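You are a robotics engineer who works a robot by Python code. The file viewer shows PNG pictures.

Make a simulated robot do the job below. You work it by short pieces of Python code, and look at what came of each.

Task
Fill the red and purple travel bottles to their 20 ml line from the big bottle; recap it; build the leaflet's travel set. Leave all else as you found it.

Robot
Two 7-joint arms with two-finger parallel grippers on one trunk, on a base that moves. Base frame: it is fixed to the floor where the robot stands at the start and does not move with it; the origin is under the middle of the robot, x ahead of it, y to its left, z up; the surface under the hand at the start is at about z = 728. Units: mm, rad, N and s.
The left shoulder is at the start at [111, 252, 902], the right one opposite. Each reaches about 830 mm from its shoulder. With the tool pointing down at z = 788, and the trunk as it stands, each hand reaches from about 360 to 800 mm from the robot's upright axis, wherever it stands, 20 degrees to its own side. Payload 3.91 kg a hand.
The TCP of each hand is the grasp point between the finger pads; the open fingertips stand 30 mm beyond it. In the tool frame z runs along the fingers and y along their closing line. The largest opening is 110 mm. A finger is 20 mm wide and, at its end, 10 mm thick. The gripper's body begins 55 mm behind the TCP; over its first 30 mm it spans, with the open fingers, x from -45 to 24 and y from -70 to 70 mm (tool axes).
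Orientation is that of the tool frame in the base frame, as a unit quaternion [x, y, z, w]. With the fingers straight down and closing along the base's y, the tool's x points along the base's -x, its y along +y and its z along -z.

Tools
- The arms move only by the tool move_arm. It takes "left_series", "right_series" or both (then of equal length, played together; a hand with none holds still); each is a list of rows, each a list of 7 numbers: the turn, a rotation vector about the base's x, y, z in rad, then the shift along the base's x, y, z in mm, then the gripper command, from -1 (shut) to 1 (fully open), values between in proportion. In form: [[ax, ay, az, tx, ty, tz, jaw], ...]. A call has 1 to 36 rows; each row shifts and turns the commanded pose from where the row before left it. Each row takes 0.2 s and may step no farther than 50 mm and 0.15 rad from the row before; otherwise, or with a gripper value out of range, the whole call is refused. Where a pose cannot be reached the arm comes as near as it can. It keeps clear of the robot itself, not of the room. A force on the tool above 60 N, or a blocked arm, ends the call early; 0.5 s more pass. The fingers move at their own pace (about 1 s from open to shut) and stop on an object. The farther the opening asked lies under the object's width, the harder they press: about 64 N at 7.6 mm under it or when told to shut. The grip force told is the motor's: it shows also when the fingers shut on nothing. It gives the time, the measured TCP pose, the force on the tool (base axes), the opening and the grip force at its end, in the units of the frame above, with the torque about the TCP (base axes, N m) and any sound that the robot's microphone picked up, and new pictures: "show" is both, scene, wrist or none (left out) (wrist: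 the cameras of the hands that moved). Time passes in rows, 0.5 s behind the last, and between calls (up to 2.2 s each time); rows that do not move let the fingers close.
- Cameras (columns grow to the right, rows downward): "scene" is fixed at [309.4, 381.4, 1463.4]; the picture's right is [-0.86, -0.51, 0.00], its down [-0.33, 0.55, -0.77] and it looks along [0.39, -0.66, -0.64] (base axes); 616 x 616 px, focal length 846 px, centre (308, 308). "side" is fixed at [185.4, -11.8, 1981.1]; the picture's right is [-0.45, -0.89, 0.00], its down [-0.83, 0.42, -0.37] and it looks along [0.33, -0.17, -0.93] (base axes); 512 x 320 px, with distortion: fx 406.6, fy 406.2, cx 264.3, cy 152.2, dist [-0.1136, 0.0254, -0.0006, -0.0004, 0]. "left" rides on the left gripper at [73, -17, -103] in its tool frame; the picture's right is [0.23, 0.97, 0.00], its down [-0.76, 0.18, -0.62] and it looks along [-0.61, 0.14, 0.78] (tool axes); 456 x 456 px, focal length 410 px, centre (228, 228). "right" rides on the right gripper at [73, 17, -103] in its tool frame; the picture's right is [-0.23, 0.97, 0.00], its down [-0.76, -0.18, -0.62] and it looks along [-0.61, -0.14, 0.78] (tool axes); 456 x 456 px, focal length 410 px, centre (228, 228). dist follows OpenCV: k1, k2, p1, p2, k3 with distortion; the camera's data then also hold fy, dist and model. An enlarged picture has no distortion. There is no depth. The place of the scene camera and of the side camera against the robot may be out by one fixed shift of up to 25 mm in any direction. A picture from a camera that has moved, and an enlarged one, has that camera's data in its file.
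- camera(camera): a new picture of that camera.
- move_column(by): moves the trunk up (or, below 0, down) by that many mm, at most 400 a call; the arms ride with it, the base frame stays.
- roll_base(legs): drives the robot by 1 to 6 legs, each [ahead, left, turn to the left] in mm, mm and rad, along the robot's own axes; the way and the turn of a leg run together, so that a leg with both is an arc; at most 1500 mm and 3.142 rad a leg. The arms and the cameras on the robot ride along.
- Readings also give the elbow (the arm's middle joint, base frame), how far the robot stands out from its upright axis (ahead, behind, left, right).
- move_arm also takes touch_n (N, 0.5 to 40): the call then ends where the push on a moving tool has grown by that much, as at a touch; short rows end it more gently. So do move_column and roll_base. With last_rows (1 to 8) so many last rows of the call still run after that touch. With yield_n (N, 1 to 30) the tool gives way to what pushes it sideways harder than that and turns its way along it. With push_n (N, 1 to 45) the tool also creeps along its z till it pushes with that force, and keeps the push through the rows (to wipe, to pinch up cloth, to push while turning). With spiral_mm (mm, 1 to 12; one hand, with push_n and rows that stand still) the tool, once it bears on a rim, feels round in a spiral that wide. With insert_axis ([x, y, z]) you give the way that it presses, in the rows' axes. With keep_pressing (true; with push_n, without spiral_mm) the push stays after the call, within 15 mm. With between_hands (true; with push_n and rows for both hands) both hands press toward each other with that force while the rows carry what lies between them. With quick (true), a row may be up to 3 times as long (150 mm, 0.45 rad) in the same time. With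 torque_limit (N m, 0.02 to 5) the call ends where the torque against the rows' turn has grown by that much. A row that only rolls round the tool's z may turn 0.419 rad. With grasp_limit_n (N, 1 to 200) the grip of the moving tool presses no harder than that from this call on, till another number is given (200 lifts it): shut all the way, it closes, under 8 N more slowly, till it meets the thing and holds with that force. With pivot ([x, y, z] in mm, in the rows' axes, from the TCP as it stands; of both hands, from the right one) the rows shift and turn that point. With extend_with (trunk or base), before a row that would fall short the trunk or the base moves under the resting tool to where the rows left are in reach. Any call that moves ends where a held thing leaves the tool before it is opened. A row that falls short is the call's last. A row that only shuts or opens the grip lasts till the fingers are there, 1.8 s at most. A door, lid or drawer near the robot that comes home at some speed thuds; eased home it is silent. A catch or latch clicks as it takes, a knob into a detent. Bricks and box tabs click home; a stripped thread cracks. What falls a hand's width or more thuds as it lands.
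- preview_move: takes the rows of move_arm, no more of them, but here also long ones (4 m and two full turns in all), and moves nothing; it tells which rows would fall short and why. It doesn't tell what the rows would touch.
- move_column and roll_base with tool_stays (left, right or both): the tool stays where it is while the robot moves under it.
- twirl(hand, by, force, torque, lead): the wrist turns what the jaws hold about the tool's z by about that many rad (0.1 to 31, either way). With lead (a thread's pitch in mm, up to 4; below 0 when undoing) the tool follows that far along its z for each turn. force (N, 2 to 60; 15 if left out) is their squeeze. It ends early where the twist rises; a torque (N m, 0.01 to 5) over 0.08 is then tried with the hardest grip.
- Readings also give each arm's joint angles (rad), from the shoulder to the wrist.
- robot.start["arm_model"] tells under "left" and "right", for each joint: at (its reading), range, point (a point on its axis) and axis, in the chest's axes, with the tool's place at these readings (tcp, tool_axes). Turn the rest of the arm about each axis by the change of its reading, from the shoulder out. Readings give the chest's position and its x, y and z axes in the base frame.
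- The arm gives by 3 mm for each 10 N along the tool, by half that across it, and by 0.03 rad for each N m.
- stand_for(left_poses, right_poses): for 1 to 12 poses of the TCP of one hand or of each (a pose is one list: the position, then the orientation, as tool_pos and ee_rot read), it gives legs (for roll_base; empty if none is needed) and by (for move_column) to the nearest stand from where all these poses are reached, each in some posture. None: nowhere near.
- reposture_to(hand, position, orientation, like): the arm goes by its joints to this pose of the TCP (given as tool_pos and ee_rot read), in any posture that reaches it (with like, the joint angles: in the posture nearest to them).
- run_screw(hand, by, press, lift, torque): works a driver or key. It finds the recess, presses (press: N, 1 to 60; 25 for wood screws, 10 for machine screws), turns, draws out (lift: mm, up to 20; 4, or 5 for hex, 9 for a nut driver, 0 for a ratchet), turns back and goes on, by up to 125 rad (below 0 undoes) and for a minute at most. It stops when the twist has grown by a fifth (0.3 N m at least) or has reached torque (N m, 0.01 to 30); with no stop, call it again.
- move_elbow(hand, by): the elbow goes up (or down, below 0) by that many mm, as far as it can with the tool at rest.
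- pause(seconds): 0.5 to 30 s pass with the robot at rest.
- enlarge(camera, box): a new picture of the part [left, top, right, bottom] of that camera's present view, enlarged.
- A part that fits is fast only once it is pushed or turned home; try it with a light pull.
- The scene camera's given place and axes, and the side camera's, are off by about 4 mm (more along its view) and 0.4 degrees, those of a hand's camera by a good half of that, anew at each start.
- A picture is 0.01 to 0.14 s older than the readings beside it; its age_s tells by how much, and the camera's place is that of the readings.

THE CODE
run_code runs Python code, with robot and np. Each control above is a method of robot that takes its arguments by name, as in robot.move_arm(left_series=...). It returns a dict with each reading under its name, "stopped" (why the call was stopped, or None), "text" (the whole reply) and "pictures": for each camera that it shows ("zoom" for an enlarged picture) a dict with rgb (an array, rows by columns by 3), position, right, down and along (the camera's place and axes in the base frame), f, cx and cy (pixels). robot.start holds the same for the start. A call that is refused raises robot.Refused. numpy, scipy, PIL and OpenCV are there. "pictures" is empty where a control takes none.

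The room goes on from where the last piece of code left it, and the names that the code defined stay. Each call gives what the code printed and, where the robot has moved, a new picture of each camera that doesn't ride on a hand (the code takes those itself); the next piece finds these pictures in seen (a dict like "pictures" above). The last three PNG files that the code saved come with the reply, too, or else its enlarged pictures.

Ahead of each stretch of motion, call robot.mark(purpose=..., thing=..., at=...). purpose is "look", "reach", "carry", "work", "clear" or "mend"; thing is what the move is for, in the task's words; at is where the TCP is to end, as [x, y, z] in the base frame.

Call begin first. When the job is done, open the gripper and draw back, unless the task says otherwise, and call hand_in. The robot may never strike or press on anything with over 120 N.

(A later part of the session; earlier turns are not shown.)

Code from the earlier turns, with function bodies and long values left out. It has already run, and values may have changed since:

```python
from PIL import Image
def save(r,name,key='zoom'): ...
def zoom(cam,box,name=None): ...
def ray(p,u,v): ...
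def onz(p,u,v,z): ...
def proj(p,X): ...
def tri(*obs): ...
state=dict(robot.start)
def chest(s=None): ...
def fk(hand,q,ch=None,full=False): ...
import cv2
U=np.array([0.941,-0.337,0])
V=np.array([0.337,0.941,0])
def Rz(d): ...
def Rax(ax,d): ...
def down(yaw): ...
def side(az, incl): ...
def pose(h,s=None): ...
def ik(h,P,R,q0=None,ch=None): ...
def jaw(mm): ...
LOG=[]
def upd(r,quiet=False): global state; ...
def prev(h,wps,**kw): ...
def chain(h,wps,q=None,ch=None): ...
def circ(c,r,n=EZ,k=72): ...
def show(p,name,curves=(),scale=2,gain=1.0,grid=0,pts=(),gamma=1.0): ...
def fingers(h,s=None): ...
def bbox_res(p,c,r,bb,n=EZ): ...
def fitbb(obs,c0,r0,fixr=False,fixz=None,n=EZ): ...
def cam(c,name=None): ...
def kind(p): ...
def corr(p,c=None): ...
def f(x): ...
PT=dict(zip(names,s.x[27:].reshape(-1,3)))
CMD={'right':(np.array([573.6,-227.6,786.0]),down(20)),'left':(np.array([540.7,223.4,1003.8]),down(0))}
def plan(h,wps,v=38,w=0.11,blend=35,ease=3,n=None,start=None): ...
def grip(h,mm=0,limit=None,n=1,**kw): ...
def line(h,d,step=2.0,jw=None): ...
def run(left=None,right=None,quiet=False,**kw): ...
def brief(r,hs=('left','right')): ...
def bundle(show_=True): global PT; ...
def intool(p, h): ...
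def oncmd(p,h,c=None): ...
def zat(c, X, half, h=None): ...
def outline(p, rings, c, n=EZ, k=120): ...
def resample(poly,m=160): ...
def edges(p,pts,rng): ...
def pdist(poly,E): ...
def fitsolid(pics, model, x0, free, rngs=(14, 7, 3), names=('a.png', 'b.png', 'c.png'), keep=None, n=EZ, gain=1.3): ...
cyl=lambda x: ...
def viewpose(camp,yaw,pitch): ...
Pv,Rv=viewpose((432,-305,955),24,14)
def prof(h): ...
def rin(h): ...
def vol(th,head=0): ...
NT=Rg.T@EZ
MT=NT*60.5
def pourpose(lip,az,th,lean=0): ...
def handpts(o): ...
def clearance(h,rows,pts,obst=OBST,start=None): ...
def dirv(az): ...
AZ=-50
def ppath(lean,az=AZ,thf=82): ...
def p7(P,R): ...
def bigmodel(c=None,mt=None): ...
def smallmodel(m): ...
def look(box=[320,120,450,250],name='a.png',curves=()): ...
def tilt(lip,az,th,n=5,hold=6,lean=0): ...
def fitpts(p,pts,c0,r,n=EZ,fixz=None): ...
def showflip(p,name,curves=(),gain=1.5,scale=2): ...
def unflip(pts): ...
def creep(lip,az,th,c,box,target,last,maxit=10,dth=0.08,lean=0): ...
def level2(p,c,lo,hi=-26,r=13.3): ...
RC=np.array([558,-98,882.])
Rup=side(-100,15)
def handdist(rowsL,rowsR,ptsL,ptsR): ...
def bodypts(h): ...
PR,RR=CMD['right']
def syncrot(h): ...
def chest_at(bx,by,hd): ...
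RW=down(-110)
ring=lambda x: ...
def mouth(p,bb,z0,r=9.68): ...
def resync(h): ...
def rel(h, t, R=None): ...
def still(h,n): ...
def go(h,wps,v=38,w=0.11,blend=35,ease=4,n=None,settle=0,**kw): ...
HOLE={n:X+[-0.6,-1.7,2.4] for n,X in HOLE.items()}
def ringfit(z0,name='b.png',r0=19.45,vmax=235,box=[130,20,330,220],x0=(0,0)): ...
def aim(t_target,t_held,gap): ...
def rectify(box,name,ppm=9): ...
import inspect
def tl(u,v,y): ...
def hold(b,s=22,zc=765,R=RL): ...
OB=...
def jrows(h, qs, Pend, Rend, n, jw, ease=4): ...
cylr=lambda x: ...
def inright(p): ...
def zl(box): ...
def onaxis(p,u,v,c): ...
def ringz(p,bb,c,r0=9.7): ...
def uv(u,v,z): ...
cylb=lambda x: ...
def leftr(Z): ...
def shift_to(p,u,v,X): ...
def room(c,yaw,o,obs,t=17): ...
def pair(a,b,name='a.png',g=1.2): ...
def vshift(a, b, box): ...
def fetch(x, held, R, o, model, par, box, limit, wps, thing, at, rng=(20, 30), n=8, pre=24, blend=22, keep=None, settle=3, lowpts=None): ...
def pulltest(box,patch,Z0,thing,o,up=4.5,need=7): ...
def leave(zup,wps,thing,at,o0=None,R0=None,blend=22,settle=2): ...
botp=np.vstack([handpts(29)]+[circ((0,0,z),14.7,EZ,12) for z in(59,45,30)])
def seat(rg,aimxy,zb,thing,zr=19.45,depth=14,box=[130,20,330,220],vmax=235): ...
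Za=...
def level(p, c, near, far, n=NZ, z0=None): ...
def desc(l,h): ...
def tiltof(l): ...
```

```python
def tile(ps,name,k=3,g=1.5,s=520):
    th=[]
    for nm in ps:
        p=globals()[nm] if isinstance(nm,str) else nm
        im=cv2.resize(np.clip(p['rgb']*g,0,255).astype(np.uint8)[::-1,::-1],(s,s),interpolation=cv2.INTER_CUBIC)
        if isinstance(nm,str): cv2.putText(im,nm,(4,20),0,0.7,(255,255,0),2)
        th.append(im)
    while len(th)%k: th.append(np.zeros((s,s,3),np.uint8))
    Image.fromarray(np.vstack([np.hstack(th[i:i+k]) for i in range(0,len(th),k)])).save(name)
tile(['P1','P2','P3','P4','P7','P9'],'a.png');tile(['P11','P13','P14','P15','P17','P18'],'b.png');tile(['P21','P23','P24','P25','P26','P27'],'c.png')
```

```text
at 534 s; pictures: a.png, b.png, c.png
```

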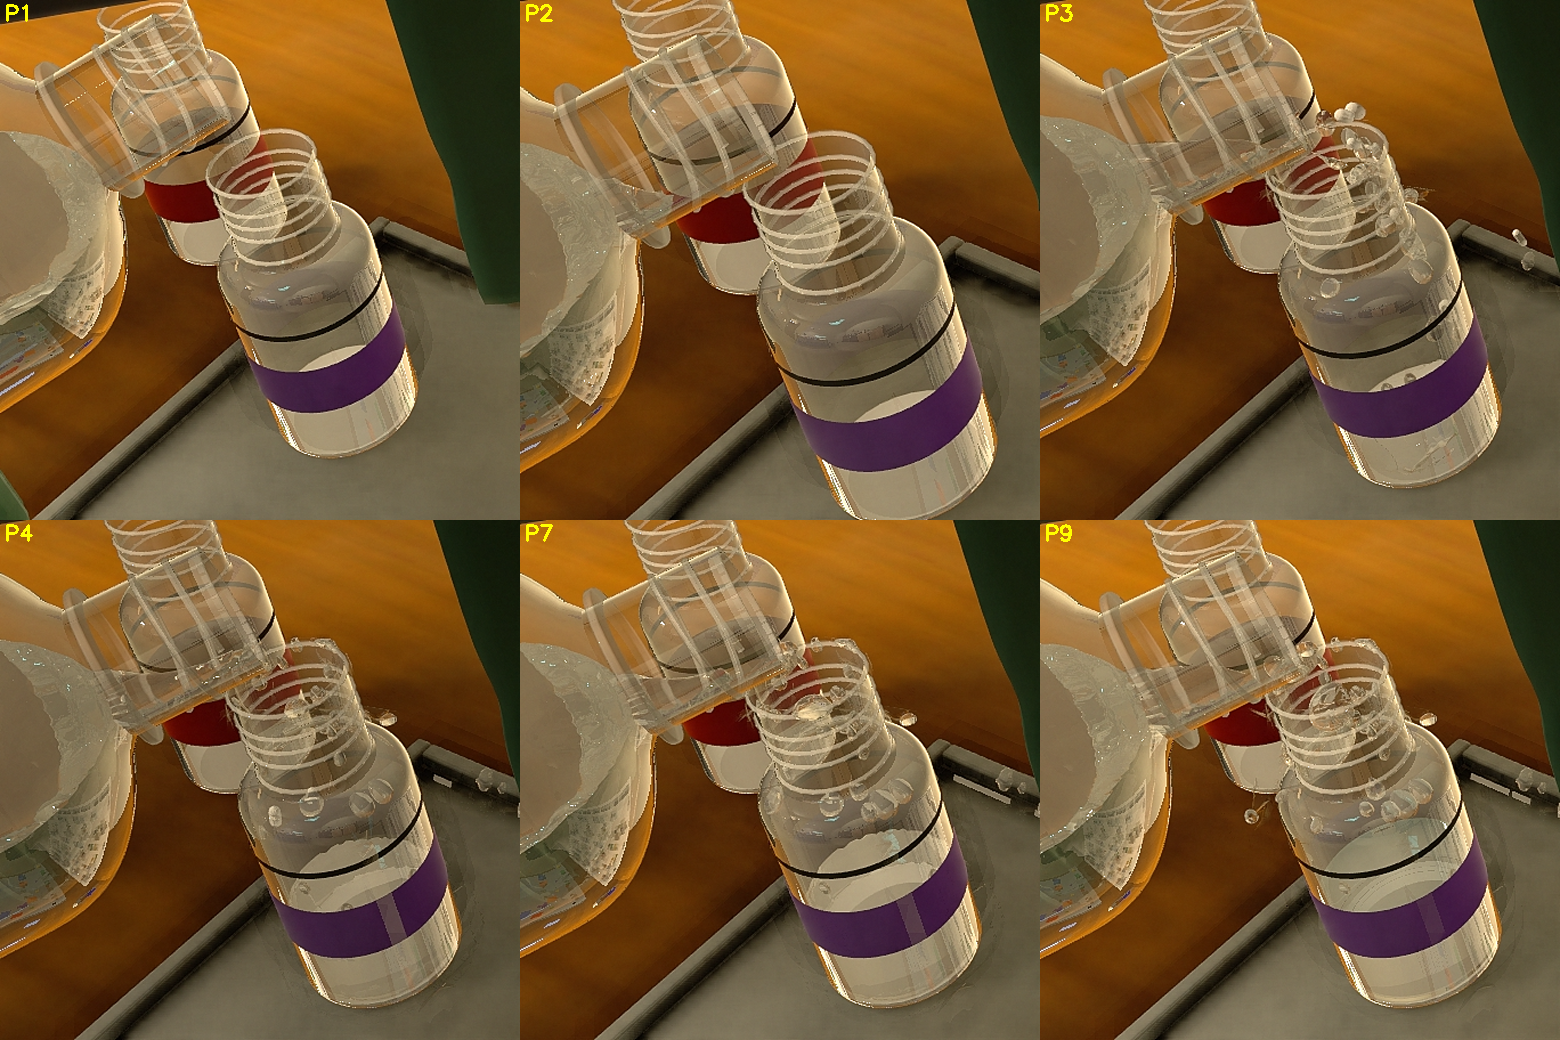

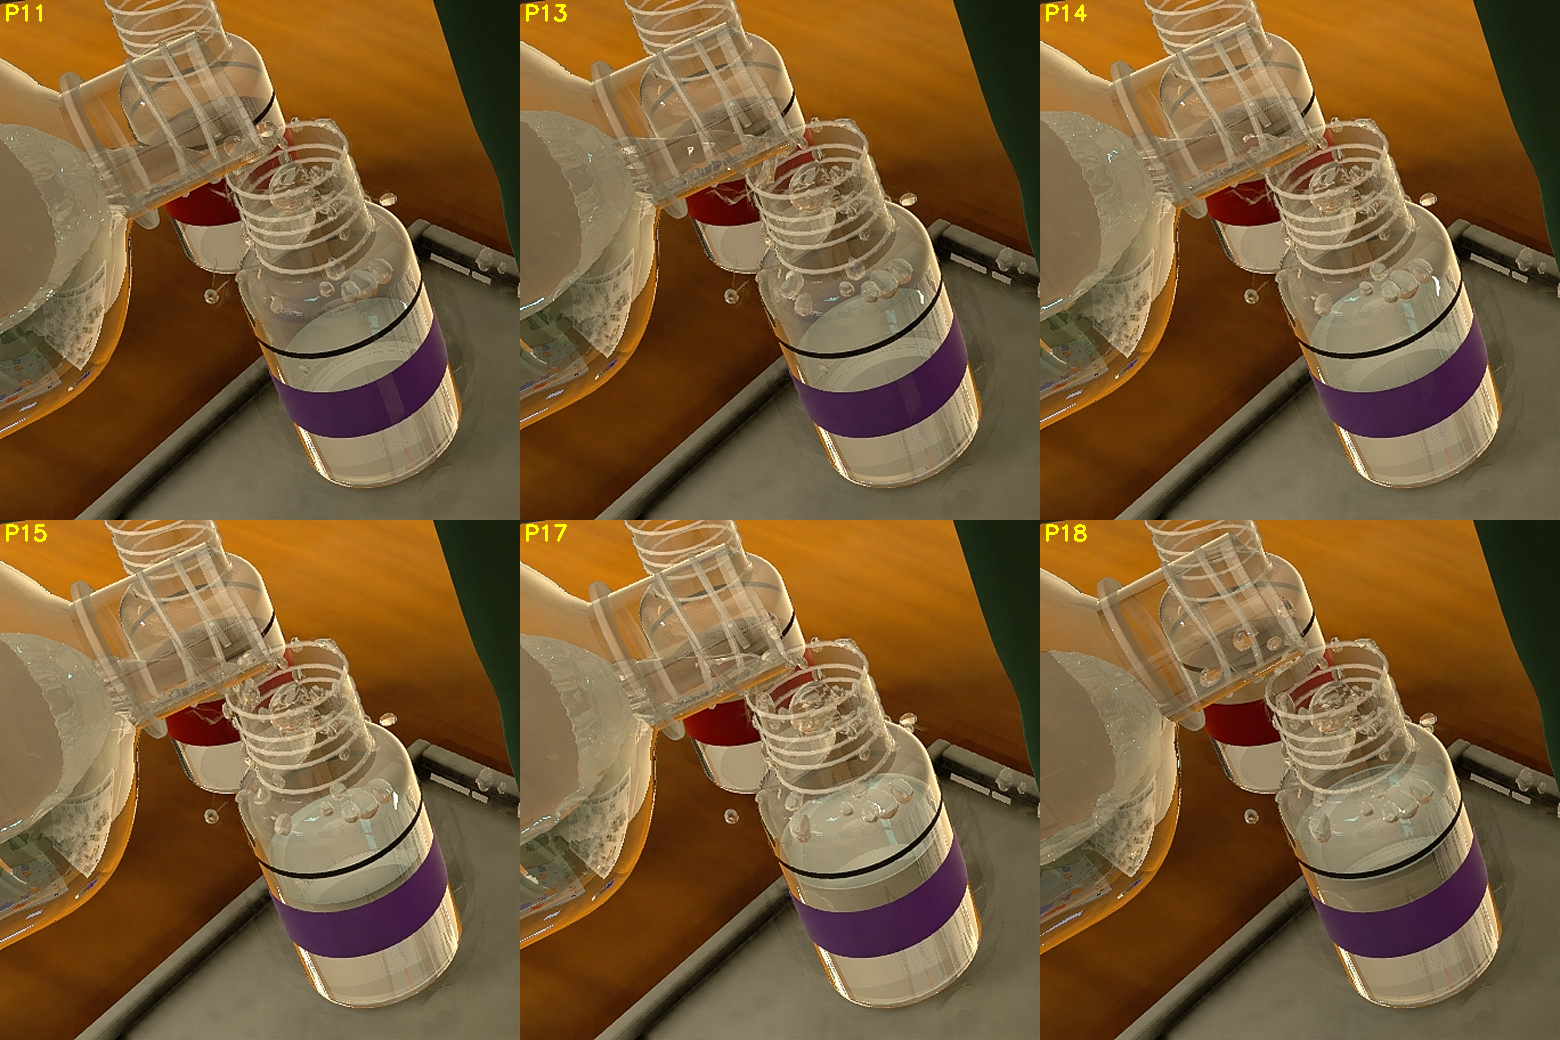

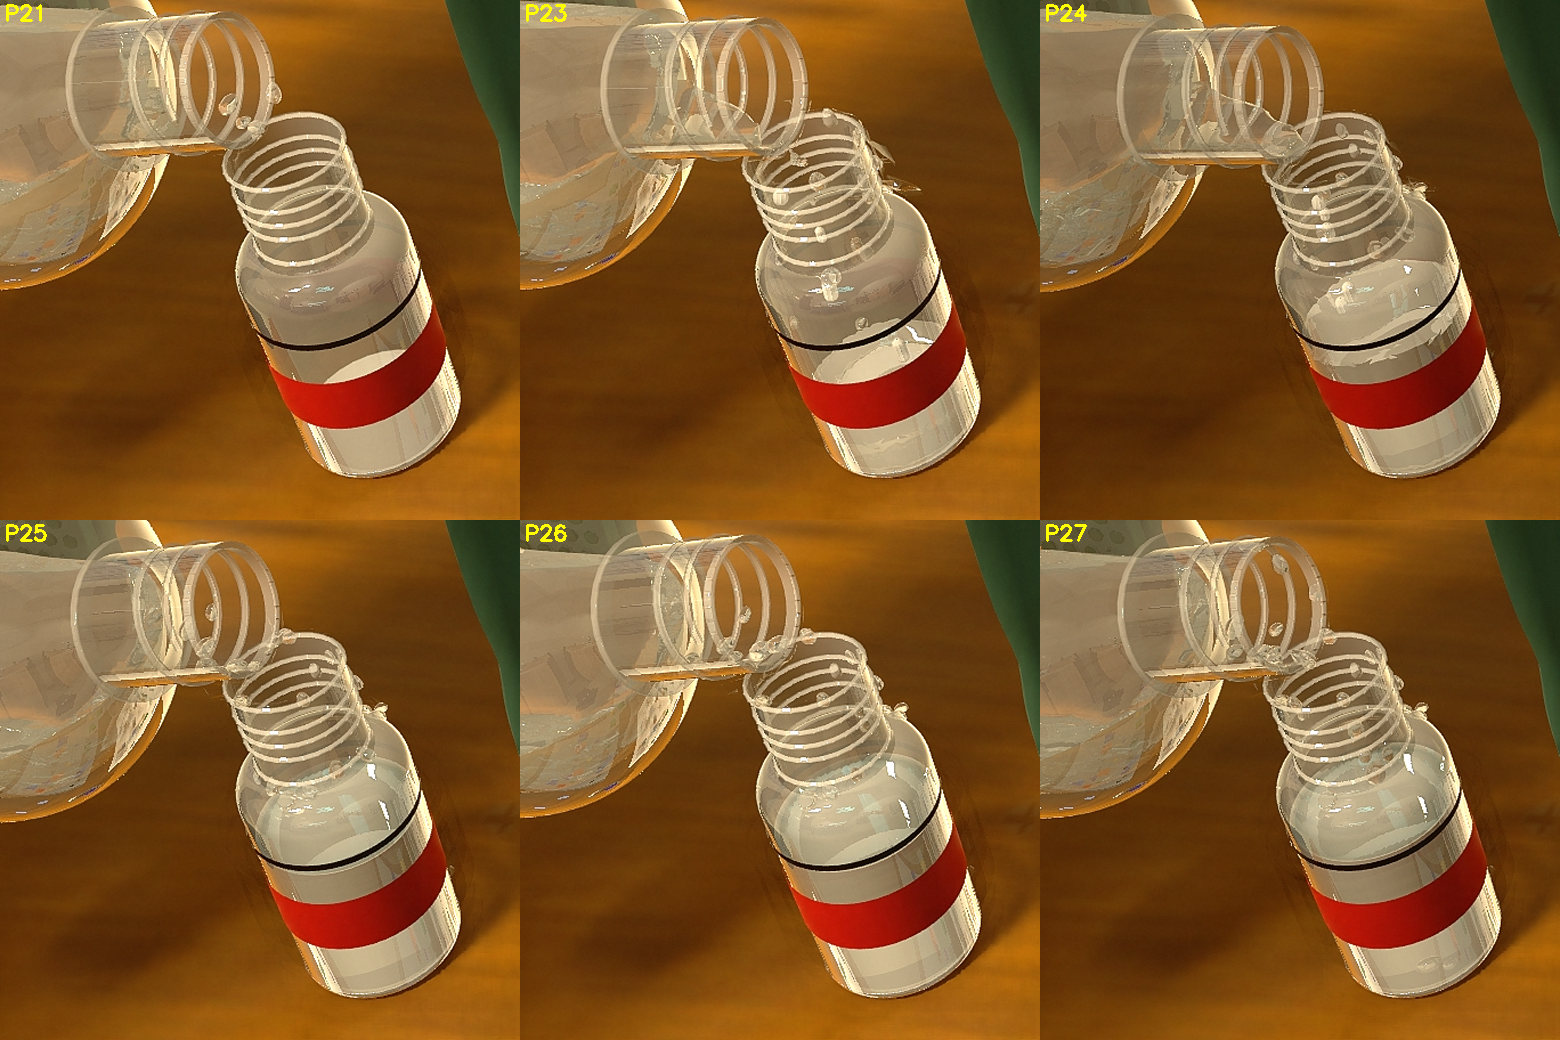

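```python
B_now=np.array(state['robot x, y, heading']);B_new=np.array([0.6,3.1,-0.219]);print(B_now)
def rel_base(P,R,Bfrom,Bto):
    # where a pose riding with the robot ends up when the base goes from Bfrom to Bto
    M=Rz(np.degrees(Bto[2]-Bfrom[2]));return M@(np.array(P,float)-np.r_[Bfrom[:2],0])+np.r_[Bto[:2],0],M@R
CHn=rel_base(*chest(),B_now,B_new);print(CHn[0])
Rg=side(-89,15);BIG=np.array([723.3,-53.8,803.])
pre=(BIG+[-2,105,85],Rg)
q=chain('left',[pre,(BIG+[0,60,16],Rg),(BIG,Rg),(BIG+[0,0,70],Rg),(RC,Rup)]+ppath(-8,AZ,85.2),q=[1.98,0.6,-1.12,1.3,-0.8,0.9,-1.15],ch=CHn)
print('right')
RU=down(-40.5)
chain('right',[(PR,RU),(PR-[0,0,36],RU),(PR,down(0)),(Pv,Rv)],q=[2.78,-0.052,-1.421,0.904,-1.243,1.953,-1.688],ch=CHn)
print('right now');chain('right',[(PR,down(-75))])
preN=rel_base(*pre,B_new,B_now);print(preN[0]);qn,ep,er=ik('left',*preN,[1.98,0.6,-1.12,1.3,-0.8,0.9,-1.15]);print(np.round(qn,2),ep,er)
print(np.round(pourpose(PT['purm']-3*dirv(AZ)+[0,0,5],AZ,82,-8)[0],1))
```

```text
[ 32.8 230.9   0.1]
[ 70.8 -15.8 994.1]
[721.  51. 888.] [1.89, 0.71, -1.08, 1.09, -0.71, 1.1, -1.29] 0.0 0.0 elbow [438.2 361.7 909.3]
[723.   6. 819.] [1.8, 0.59, -1.09, 1.0, -0.73, 1.03, -1.4] 0.0 0.0 elbow [443.1 325.3 877.6]
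[723. -54. 803.] [1.8, 0.45, -1.11, 0.91, -0.75, 0.97, -1.41] 0.0 0.0 elbow [451.9 281.  871.2]
[723. -54. 873.] [1.91, 0.5, -1.13, 1.0, -0.77, 0.96, -1.26] 0.0 0.0 elbow [459.3 293.7 904.2]
[558. -98. 882.] [1.86, 0.67, -1.24, 1.67, -0.85, 0.71, -1.01] 0.0 0.0 elbow [440.  350.3 897.1]
[578 -98 895] [2.51, 0.56, -1.78, 1.81, -1.61, 0.81, 0.44] 0.0 0.0 elbow [ 453.8  311.2 1065.1]
[ 551. -124.  845.] [2.48, 0.26, -1.81, 1.49, -1.27, 1.2, 0.46] 0.0 0.0 elbow [ 465.3  214.5 1063.2]
[ 550. -123.  807.] [2.42, 0.18, -1.84, 1.35, -1.21, 1.31, 0.4] 0.0 0.0 elbow [ 467.7  186.9 1042.2]
[ 550. -123.  812.] [2.39, 0.06, -1.85, 1.11, -1.1, 1.54, 0.31] 0.0 0.0 elbow [ 461.   144.9 1035. ]
right
[558. -98. 992.] [2.57, -0.0, -1.51, 1.02, -1.29, 1.81, -1.58] 0.0 0.0 elbow [ 341.3 -302.6 1101.8]
[558. -98. 956.] [2.52, 0.03, -1.53, 1.11, -1.31, 1.75, -1.54] 0.0 0.0 elbow [ 346.  -313.6 1084.4]
[558. -98. 992.] [2.55, -0.0, -1.46, 1.02, -1.33, 1.83, -2.28] 0.0 0.0 elbow [ 343.5 -302.5 1096. ]
[ 526. -282.  873.] [2.32, 0.68, -1.49, 1.73, -1.57, 1.48, -2.72] 0.0 0.0 elbow [ 259.7 -507.3 1013.6]
right now
[558. -98. 992.] [2.58, 1.14, -1.43, 1.75, -1.32, 2.01, -1.03] 0.0 0.0 elbow [ 346.6 -276.5 1045.4]
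[691.  528.5 888. ]
[ 1.9  0.7 -1.1  1.1 -0.7  1.1 -1.3] 0.00019028654081148556 8.491538721322394e-05
[ 549.9 -122.7  808.9]
at 534 s; pictures: none, as the robot has not moved
```

```python
q0=np.array(state['left_joint angles']);qm=(q0+qn)/2+[0.05,0.16,0,0.12,0,0,0.1]
rl=jrows('left',[q0,qm,qn],preN[0],preN[1],18,100)
print(np.round(CMD['left'][0]+np.cumsum(np.array(rl)[:,3:6],0))[::2].tolist(),np.linalg.norm(np.array(rl)[:,:3],axis=1).max())
clearance('left',rl,np.vstack([handpts(90),bodypts('left')]),{k:OB[k] for k in 'gyr'})
RH=np.array([565,-135,940.])
rr=plan('right',[(RH,down(-80),42)],n=18,ease=5)
pv=robot.preview_move(left_series=rl,right_series=rr)['text'];print(pv)
dB=Rz(-np.degrees(B_now[2]))@np.r_[B_new[:2]-B_now[:2],0];dth=B_new[2]-B_now[2];print(dB,dth)
# an arc leg: the chord is the leg turned by half the turn
leg=Rz(-np.degrees(dth/2))@dB*(dth/2)/np.sin(dth/2);print(leg)
print(LOG[65]['robot x, y, heading'],LOG[66]['robot x, y, heading'])
```

```text
[[496.0, 335.0, 819.0], [519.0, 333.0, 826.0], [561.0, 340.0, 842.0], [601.0, 364.0, 863.0], [632.0, 404.0, 886.0], [667.0, 431.0, 892.0], [688.0, 466.0, 894.0], [694.0, 504.0, 892.0], [692.0, 526.0, 889.0]] 0.056833096530391924
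{'g': (57.7, 6), 'y': (79.5, 5), 'r': (35.7, 5)} zmin 760.9
every row is in reach
[ -63.5 -221.1    0. ] -0.358
[ -23.2 -230.1    0. ]
[0.6, 3.1, -0.219] [32.7, 230.7, 0.139]
at 534 s; pictures: scene, side
```

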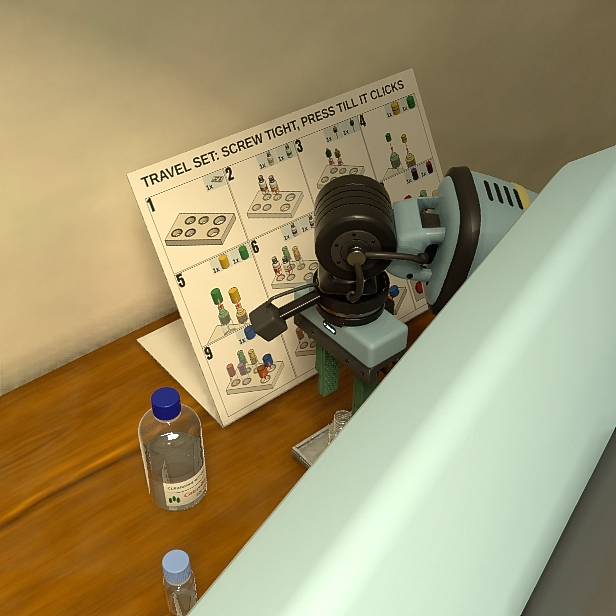

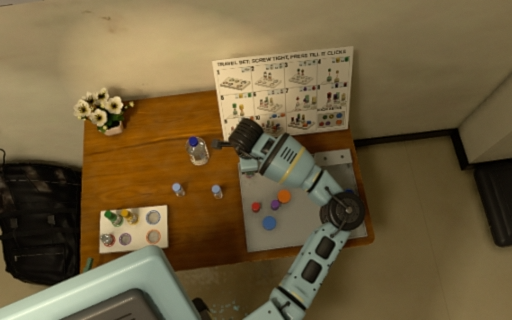

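```python
PUR=np.r_[HOLE['purple'][:2],801.0];AZ3=-22
H=np.array([600.,120,890]);RH_=side(-50,15)
def lipat(dz=2.5,back=3): return PUR-back*dirv(AZ3)+[0,0,dz]
pp_=[(H+[-75,60,15],side(-35,20)),((522,245,895),side(-28,45)),pourpose(lipat(55),AZ3,64),pourpose(lipat(10),AZ3,76),pourpose(lipat(),AZ3,85.2)]
print('left');chain('left',[((500,320,900),side(-38,10)),(H-90*RH_[:,2],RH_),(H,RH_)]+pp_)
Pv3=PUR+Rz(10)@(Pv-PT['purm']);Rv3=Rz(10)@Rv
print('right');chain('right',[(np.r_[BIG[:2],930],RW),(np.r_[BIG[:2],877],RW),(np.r_[BIG[:2],964],RW),(H+[0,0,74.3],RW),(H+[0,0,74.3],down(-35)),(H+[0,0,105],down(35)),(Pv3,Rv3)])
print(Pv3)
```

```text
left
[500 320 900] [2.48, 0.72, -2.05, 2.44, -0.16, -0.88, -1.26] 0.0 0.0 elbow [ 318.7  722.4 1041. ]
[544. 187. 913.] [2.55, 0.32, -1.97, 2.08, 0.05, -0.63, -1.25] 0.0 0.0 elbow [ 382.9  610.2 1077.8]
[600. 120. 890.] [2.45, 0.1, -1.96, 1.74, 0.04, -0.53, -1.24] 0.0 0.0 elbow [ 409.6  539.2 1050.6]
[525. 180. 905.] [2.64, 0.16, -1.97, 2.15, 0.33, -1.0, -1.2] 0.0 0.0 elbow [ 387.9  558.  1108.8]
[522 245 895] [2.88, 0.22, -2.05, 2.11, 1.08, -0.78, -1.54] 0.0 0.0 elbow [ 344.6  572.6 1177.2]
[514. 284. 839.] [2.75, 0.18, -2.03, 1.82, 1.87, -1.03, -2.17] 0.0 0.0 elbow [ 371.3  562.5 1140.7]
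[512. 285. 807.] [2.64, 0.11, -2.03, 1.66, 2.01, -1.17, -2.31] 0.0 0.0 elbow [ 390.9  543.3 1108.6]
[512. 285. 809.] [2.59, 0.06, -2.02, 1.52, 2.13, -1.34, -2.41] 0.0 0.0 elbow [ 398.8  526.8 1094.5]
right
[723. -54. 930.] [2.37, 0.7, -1.4, 1.04, -1.6, 1.87, -0.74] 0.0 0.0 elbow [ 448.7 -162.9 1030.8]
[723. -54. 877.] [2.28, 0.74, -1.41, 1.11, -1.62, 1.78, -0.71] 0.0 0.0 elbow [ 445.8 -174.  1005.4]
[723. -54. 964.] [2.43, 0.67, -1.4, 0.97, -1.6, 1.92, -0.77] 0.0 0.0 elbow [ 450.5 -152.4 1048.5]
[600. 120. 964.] [2.41, 0.6, -1.33, 1.58, -1.4, 1.92, -0.05] 0.0 0.0 elbow [ 460.  -132.6 1045.5]
[600. 120. 964.] [2.36, 0.59, -1.27, 1.58, -1.43, 1.95, -1.36] 0.0 0.0 elbow [ 463.  -129.7 1035.5]
[600. 120. 995.] [2.41, 0.56, -1.24, 1.52, -1.41, 2.01, -2.59] 0.0 0.0 elbow [ 463.  -121.7 1050.7]
[526. 141. 872.] [2.17, 0.76, -1.28, 2.13, -1.65, 1.66, -2.25] 0.0 0.0 elbow [ 443.4 -179.7  979.6]
[526.3 141.5 872.1]
at 534 s; pictures: none, as the robot has not moved
```

```python
robot.mark(purpose='reach',thing='purple bottle',at=[592,-172,793])
m=mouth(Za,[118,316.5,213.5,396],49)
tg=aim(m,(0.3,-0.3,-9),0);print(tg)
r=go('right',[(tg+[0,0,42],RW,41),(tg,RW,41)],n=9,ease=3,blend=6,settle=1)
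Za=zoom('right',[158,150,298,290]);show(Za,'b.png',gain=1.3,grid=25)
```

```text
mouth in tool ([0.59, -0.95, 48.13, 9.68], [-0.01, 0.01, 0.01, -0.01, -0.0])
[ 592.3 -171.4  793.9]
t=536.5 right pos [ 591.4 -170.3  793.2] cmd [ 592.3 -171.4  793.9] rot err deg [0.13, -0.19, 0.05] F [0.1, 0.8, 0.1] T [0.03, 0.04, -0.02] open 40.9 grip 0.0 q [2.09, 1.31, -1.43, 1.72, -1.6, 1.6, -0.68]
at 536 s; pictures: scene, side, b.png
```

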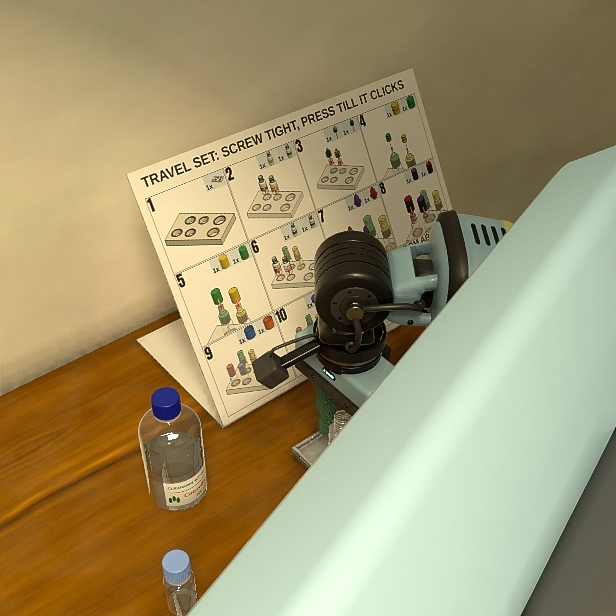

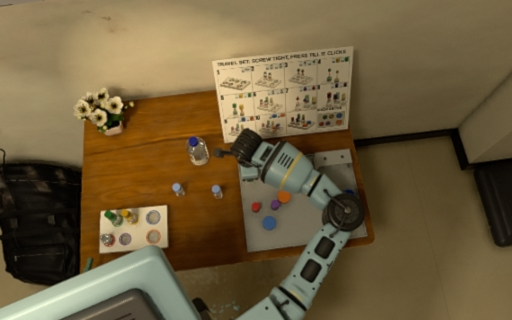

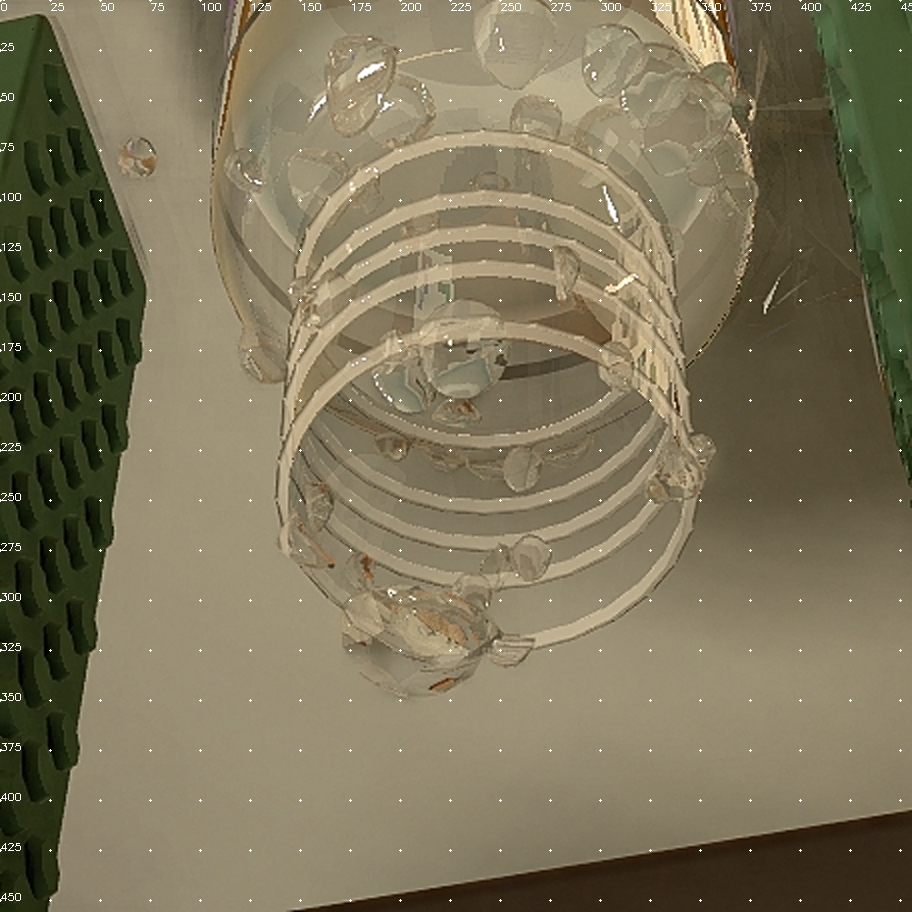

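```python
m=mouth(Za,[137.5,349,160,326],-8)
d=pose('right')[1]@((m-[0.3,-0.3,-9])*[.7,.8,.6]);print(d)
r=run(right=[[0,0,0]+[float(v) for v in d]+[jaw(37)],[0]*6+[-1]],grasp_limit_n=40)
P0_=CMD['right'][0];HP=HOLE['purple'][:2]+[0.9,-0.6]
wr=[([P0_[0],P0_[1],880],RW,None),([552,150,878],RW,None),(np.r_[HP,872],RW,None),(np.r_[HP,822],RW,None)]
rr=plan('right',wr,v=32,blend=26,ease=5);rr+=[[0]*6+[-1]]*3
OB.pop('pur',None);clearance('right',rr,botp,OB)
print(len(rr),min(handdist([[0]*7]*len(rr),rr,np.vstack([handpts(80),bodypts('left')]),np.vstack([botp,bodypts('right')]))))
pv=robot.preview_move(right_series=rr)['text'];print(pv)
if pv.startswith('every') and 26<r['right_opening']<30:
    robot.mark(purpose='carry',thing='purple bottle',at=[float(v) for v in np.r_[HP,793]])
    r=run(right=rr)
    Za=zoom('right',[158,150,298,290]);show(Za,'c.png',gain=1.3,grid=25)
    rg=ringfit(76,'b.png')
```

```text
mouth in tool ([-0.46, 1.3, -7.62, 9.68], [0.0, -0.0, -0.0, 0.0, -0.0])
[ 1.  -0.9 -0.8]
t=537.9 right pos [ 591.6 -172.3  793.8] cmd [ 593.3 -172.3  793. ] rot err deg [0.13, -0.19, 0.05] F [-1.4, -0.1, -0.6] T [0.02, 0.04, 0.02] open 28.1 grip 38.4 q [2.09, 1.31, -1.43, 1.72, -1.6, 1.6, -0.68]
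{'g': (18.6, 20), 'y': (18.8, 20), 'b1': (23.5, 8), 'b2': (48.9, 11), 'big': (86.2, 8), 'rcap': (74.6, 0), 'pcap': (91.9, 0), 'bigcap': (85.4, 8), 'r': (21.2, 20)} zmin 737.2
26 49
every row is in reach
  ! right_mean force: [0.05, 0.13, -0.59]
t=543.7 right pos [571.9 260.9 822.6] cmd [572.1 260.1 822. ] rot err deg [0.13, -0.19, 0.05] F [0.1, 0.8, -1.1] T [0.01, 0.01, 0.02] open 28.0 grip 37.5 q [2.22, 0.31, -1.49, 1.57, -1.57, 1.65, 0.18]
fit [-0.68, -0.81, 76.06, 19.45] inliers 1.0
at 544 s; pictures: scene, side, c.png, b.png
```

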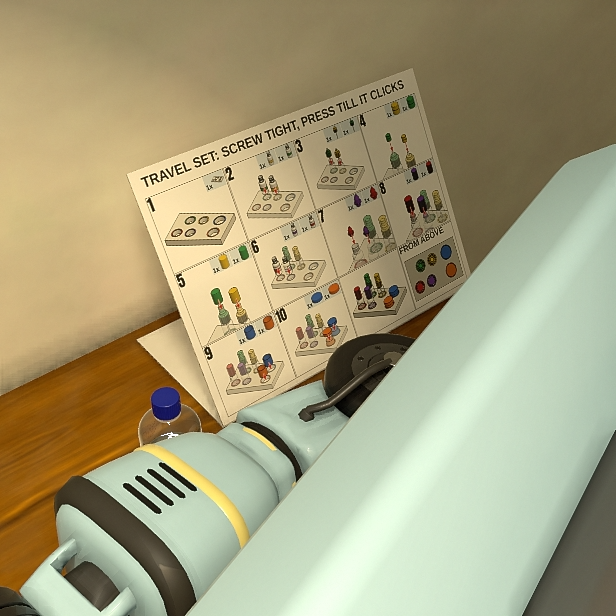

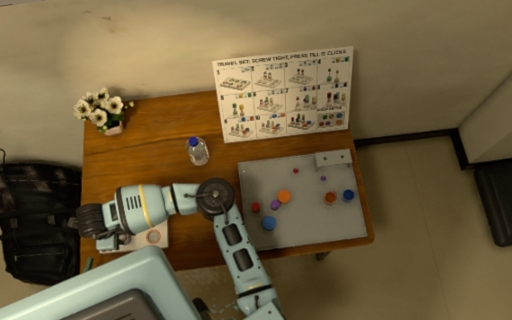

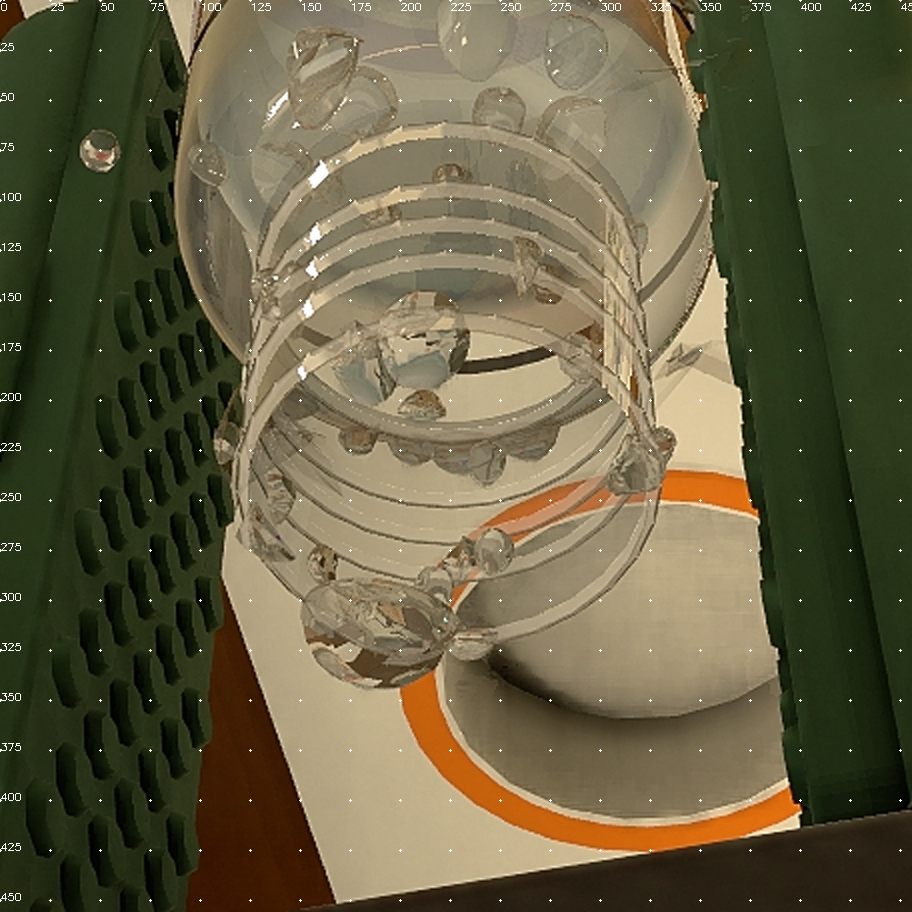

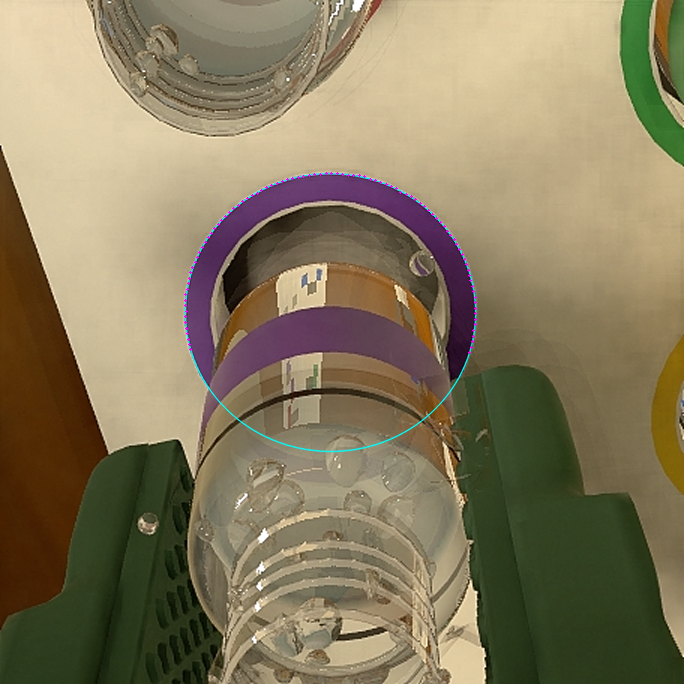

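```python
CMD['right']=(CMD['right'][0],RW)
def seat(rg,aimxy,zb,thing,zr=19.45,depth=14,box=[130,20,330,220],vmax=235,pre=np.zeros(3)):
    tg=CMD['right'][0]+pre+[0,0,-(rg[2]-zb-3.5)]
    r=go('right',[(tg,RW,None)],n=5,ease=2,settle=1)
    rg=ringfit(zb+3,'b.png',r0=zr,box=box,vmax=vmax);e=rg[:2]-aimxy
    if np.linalg.norm(e)>2.2: print('too far off');return None
    d=pose('right')[1]@np.r_[e*0.75,0]
    rows=[[0,0,0,float(d[0]),float(d[1]),-0.5,-1]]+line('right',[0,0,-(depth+9)],1.9)
    r=run(right=rows,touch_n=4)
    return ringfit(zb-depth,'b.png',r0=zr,box=box,vmax=vmax)
rg2=seat(rg,np.array([-0.3,-0.4]),60,'purple bottle',pre=-0.3*U)
if rg2 is not None and 44.5<rg2[2]<48.5:
    robot.mark(purpose='clear',thing='purple bottle',at=[572,260,880])
    r=grip('right',41,quiet=True)
    OB['p']=(np.r_[HOLE['purple'][:2],802],14.7)
    if leave(884,[([600,150,912],RW,42),([700,-20,926],RW,42),(np.r_[BIG[:2]+[1,0],920],RW,42)],'big bottle',np.r_[BIG[:2],877],blend=25):
        Za=zoom('right',[163,55,293,185]);show(Za,'a.png',gain=1.3,grid=25)
        Zp=zoom('left',[200,100,300,200]);show(Zp,'c.png',gain=1.1,grid=25)
```

```text
t=545.1 right pos [569.3 258.5 808.2] cmd [571.8 260.2 809.4] rot err deg [0.13, -0.19, 0.05] F [0.3, -0.4, 0.3] T [0.0, 0.0, 0.02] open 28.0 grip 38.0 q [2.19, 0.31, -1.5, 1.58, -1.59, 1.63, 0.18]
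fit [0.69, 0.38, 62.4, 19.45] inliers 1.0
  ! stopped in row 6 (right hand): the force on the tool changed by as much as was asked; the commanded pose now lies on the row's line, as far along as the tool got
t=546.9 right pos [571.1 260.3 802.4] cmd [572.6 260.7 802.4] rot err deg [0.13, -0.19, 0.05] F [0.3, -0.7, 0.5] T [-0.01, -0.03, 0.01] open 28.0 grip 37.9 q [2.18, 0.31, -1.51, 1.58, -1.6, 1.62, 0.18]
fit [3.41, 1.08, 34.56, 19.45] inliers 0.49
at 547 s; pictures: scene, side, b.png
```

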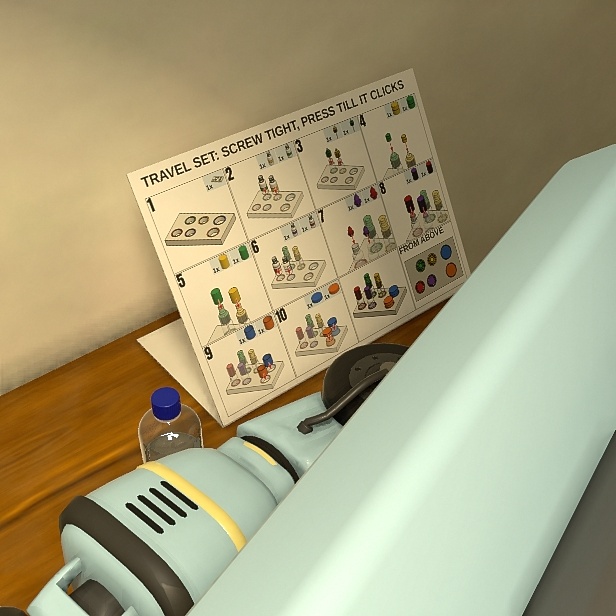

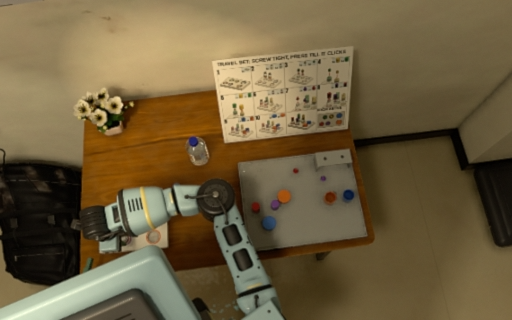

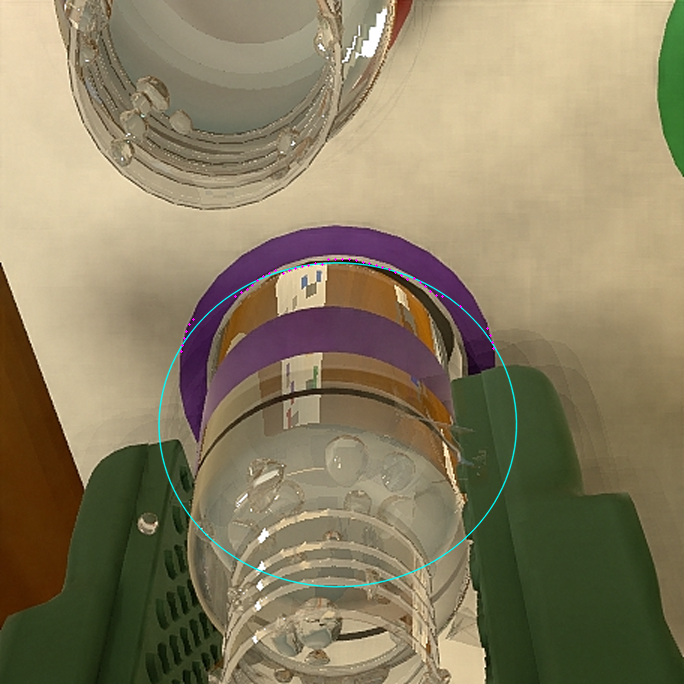

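```python
rg=ringfit(56.5,'b.png');Zl=zoom('left',[195,130,295,230]);show(Zl,'c.png',gain=1.2,grid=25)
Za=zoom('right',[168,70,288,190]);show(Za,'a.png',gain=1.2,grid=25)
```

```text
fit [-0.57, 0.16, 56.58, 19.45] inliers 1.0
at 547 s; pictures: b.png, c.png, a.png
```

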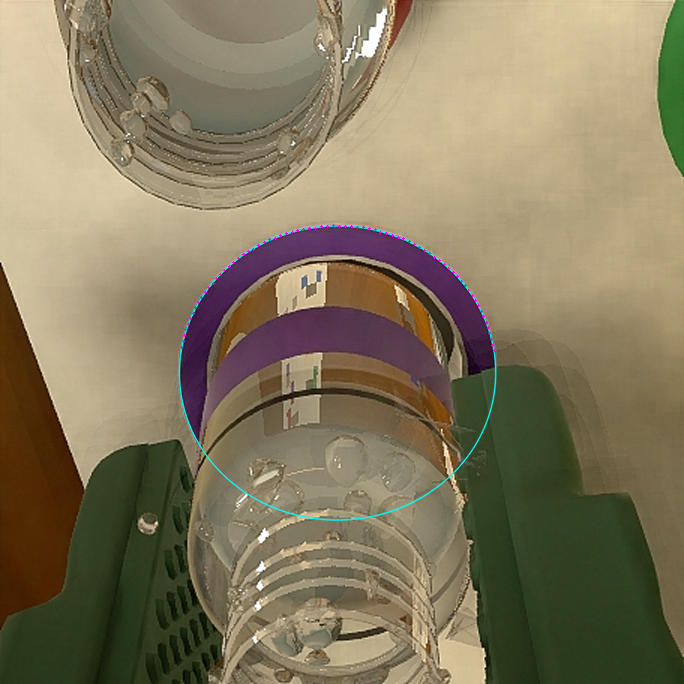

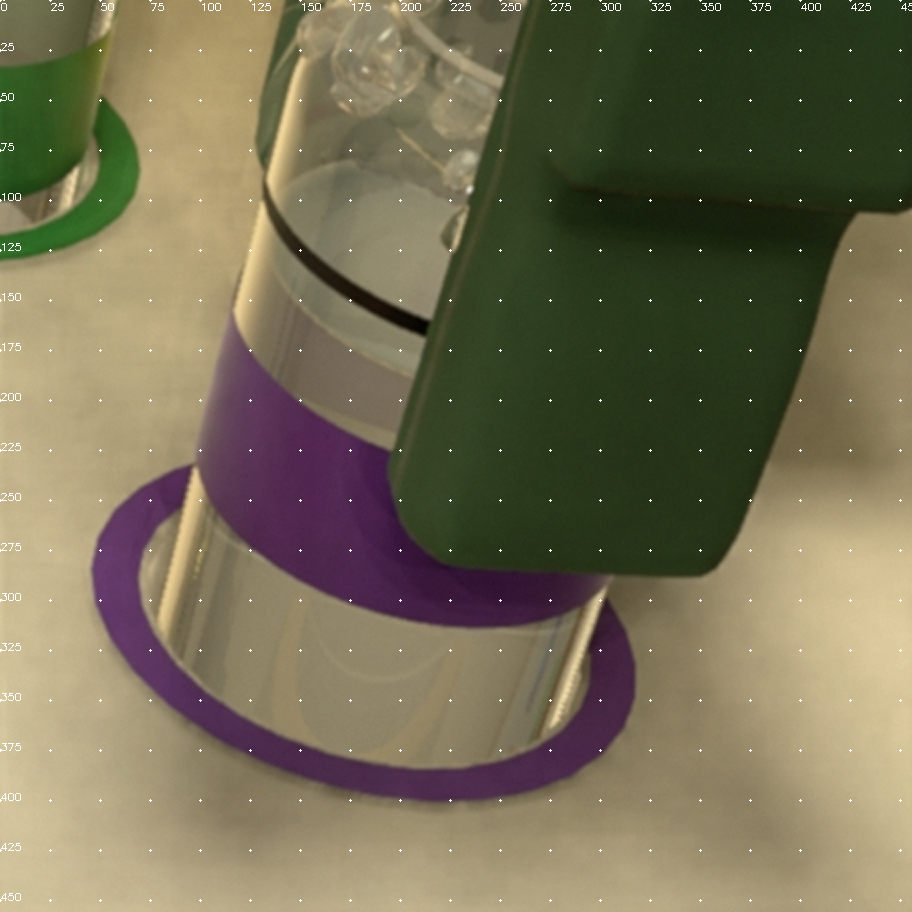

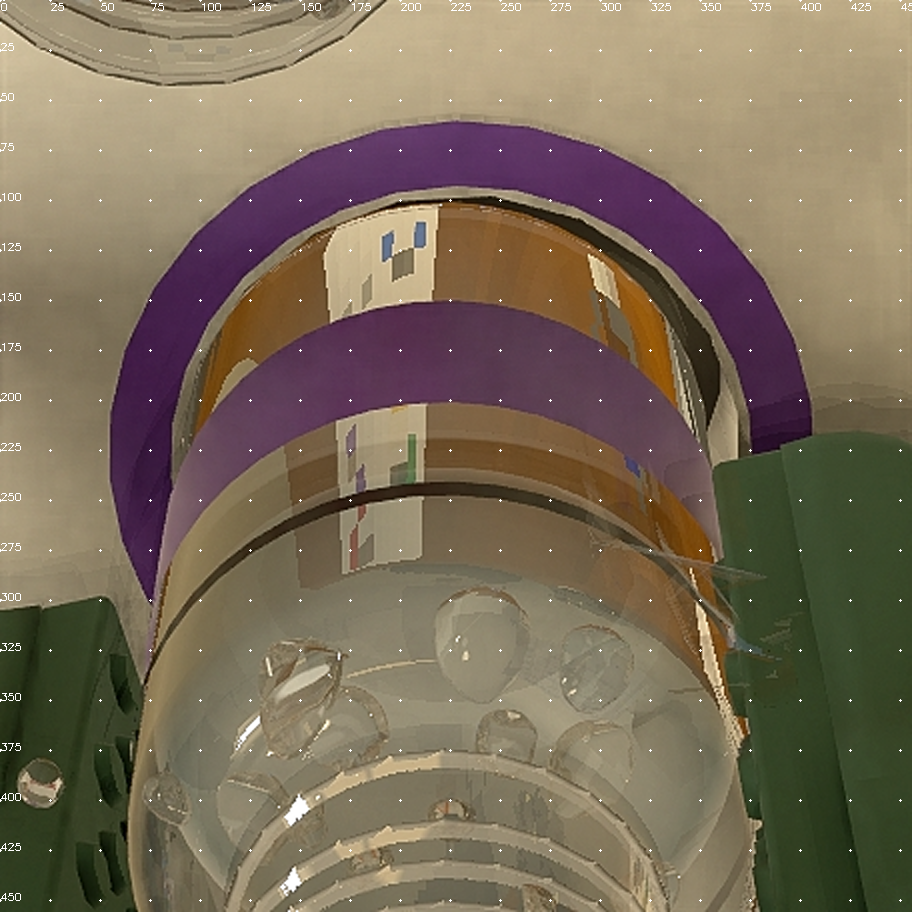

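```python
d=1.1*U+0.1*V
r=run(right=[[0,0,0,float(d[0]),float(d[1]),0.5,-1]]+line('right',[0,0,-17.1],1.9),touch_n=4)
rg2=ringfit(46.5,'b.png')
if 44.5<rg2[2]<48.5 and r['right_tool_pos'][2]<795.5:
    robot.mark(purpose='clear',thing='purple bottle',at=[572,260,880])
    r=grip('right',41,quiet=True)
    OB['p']=(np.r_[HOLE['purple'][:2],802],14.7)
    if leave(884,[([600,150,912],RW,42),([700,-20,926],RW,42),(np.r_[BIG[:2]+[1,0],920],RW,42)],'big bottle',np.r_[BIG[:2],877],blend=25):
        Za=zoom('right',[163,55,293,185]);show(Za,'a.png',gain=1.3,grid=25)
        Zp=zoom('left',[200,100,300,200]);show(Zp,'c.png',gain=1.1,grid=25)
```

```text
! stopped in row 10 (right hand): the force on the tool changed by as much as was asked; the commanded pose now lies on the row's line, as far along as the tool got
t=549.3 right pos [571.8 261.9 792. ] cmd [573.7 260.4 791.9] rot err deg [0.13, -0.19, 0.05] F [-0.8, 0.6, 0.1] T [-0.01, -0.02, 0.0] open 28.0 grip 37.6 q [2.17, 0.31, -1.52, 1.57, -1.61, 1.61, 0.18]
fit [-1.48, -1.06, 46.67, 19.45] inliers 1.0
{'g': (11.4, 2), 'y': (12.9, 2), 'b1': (128.2, 11), 'b2': (91.2, 8), 'big': (48.0, 14), 'rcap': (244.2, 11), 'pcap': (285.7, 14), 'bigcap': (23.0, 14), 'r': (29.3, 1), 'p': (6.1, 0)} zmin 767.0
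  ! right_mean force: [0.06, -0.07, -0.45]
t=554.0 right pos [722.9 -54.1 921.6] cmd [724.3 -53.8 920. ] rot err deg [0.13, -0.19, 0.05] F [0.5, 0.2, -0.3] T [-0.03, -0.01, -0.01] open 40.7 grip 0.0 q [2.4, 0.72, -1.5, 1.06, -1.54, 1.82, -0.73]
at 554 s; pictures: scene, side, b.png, a.png, c.png
```

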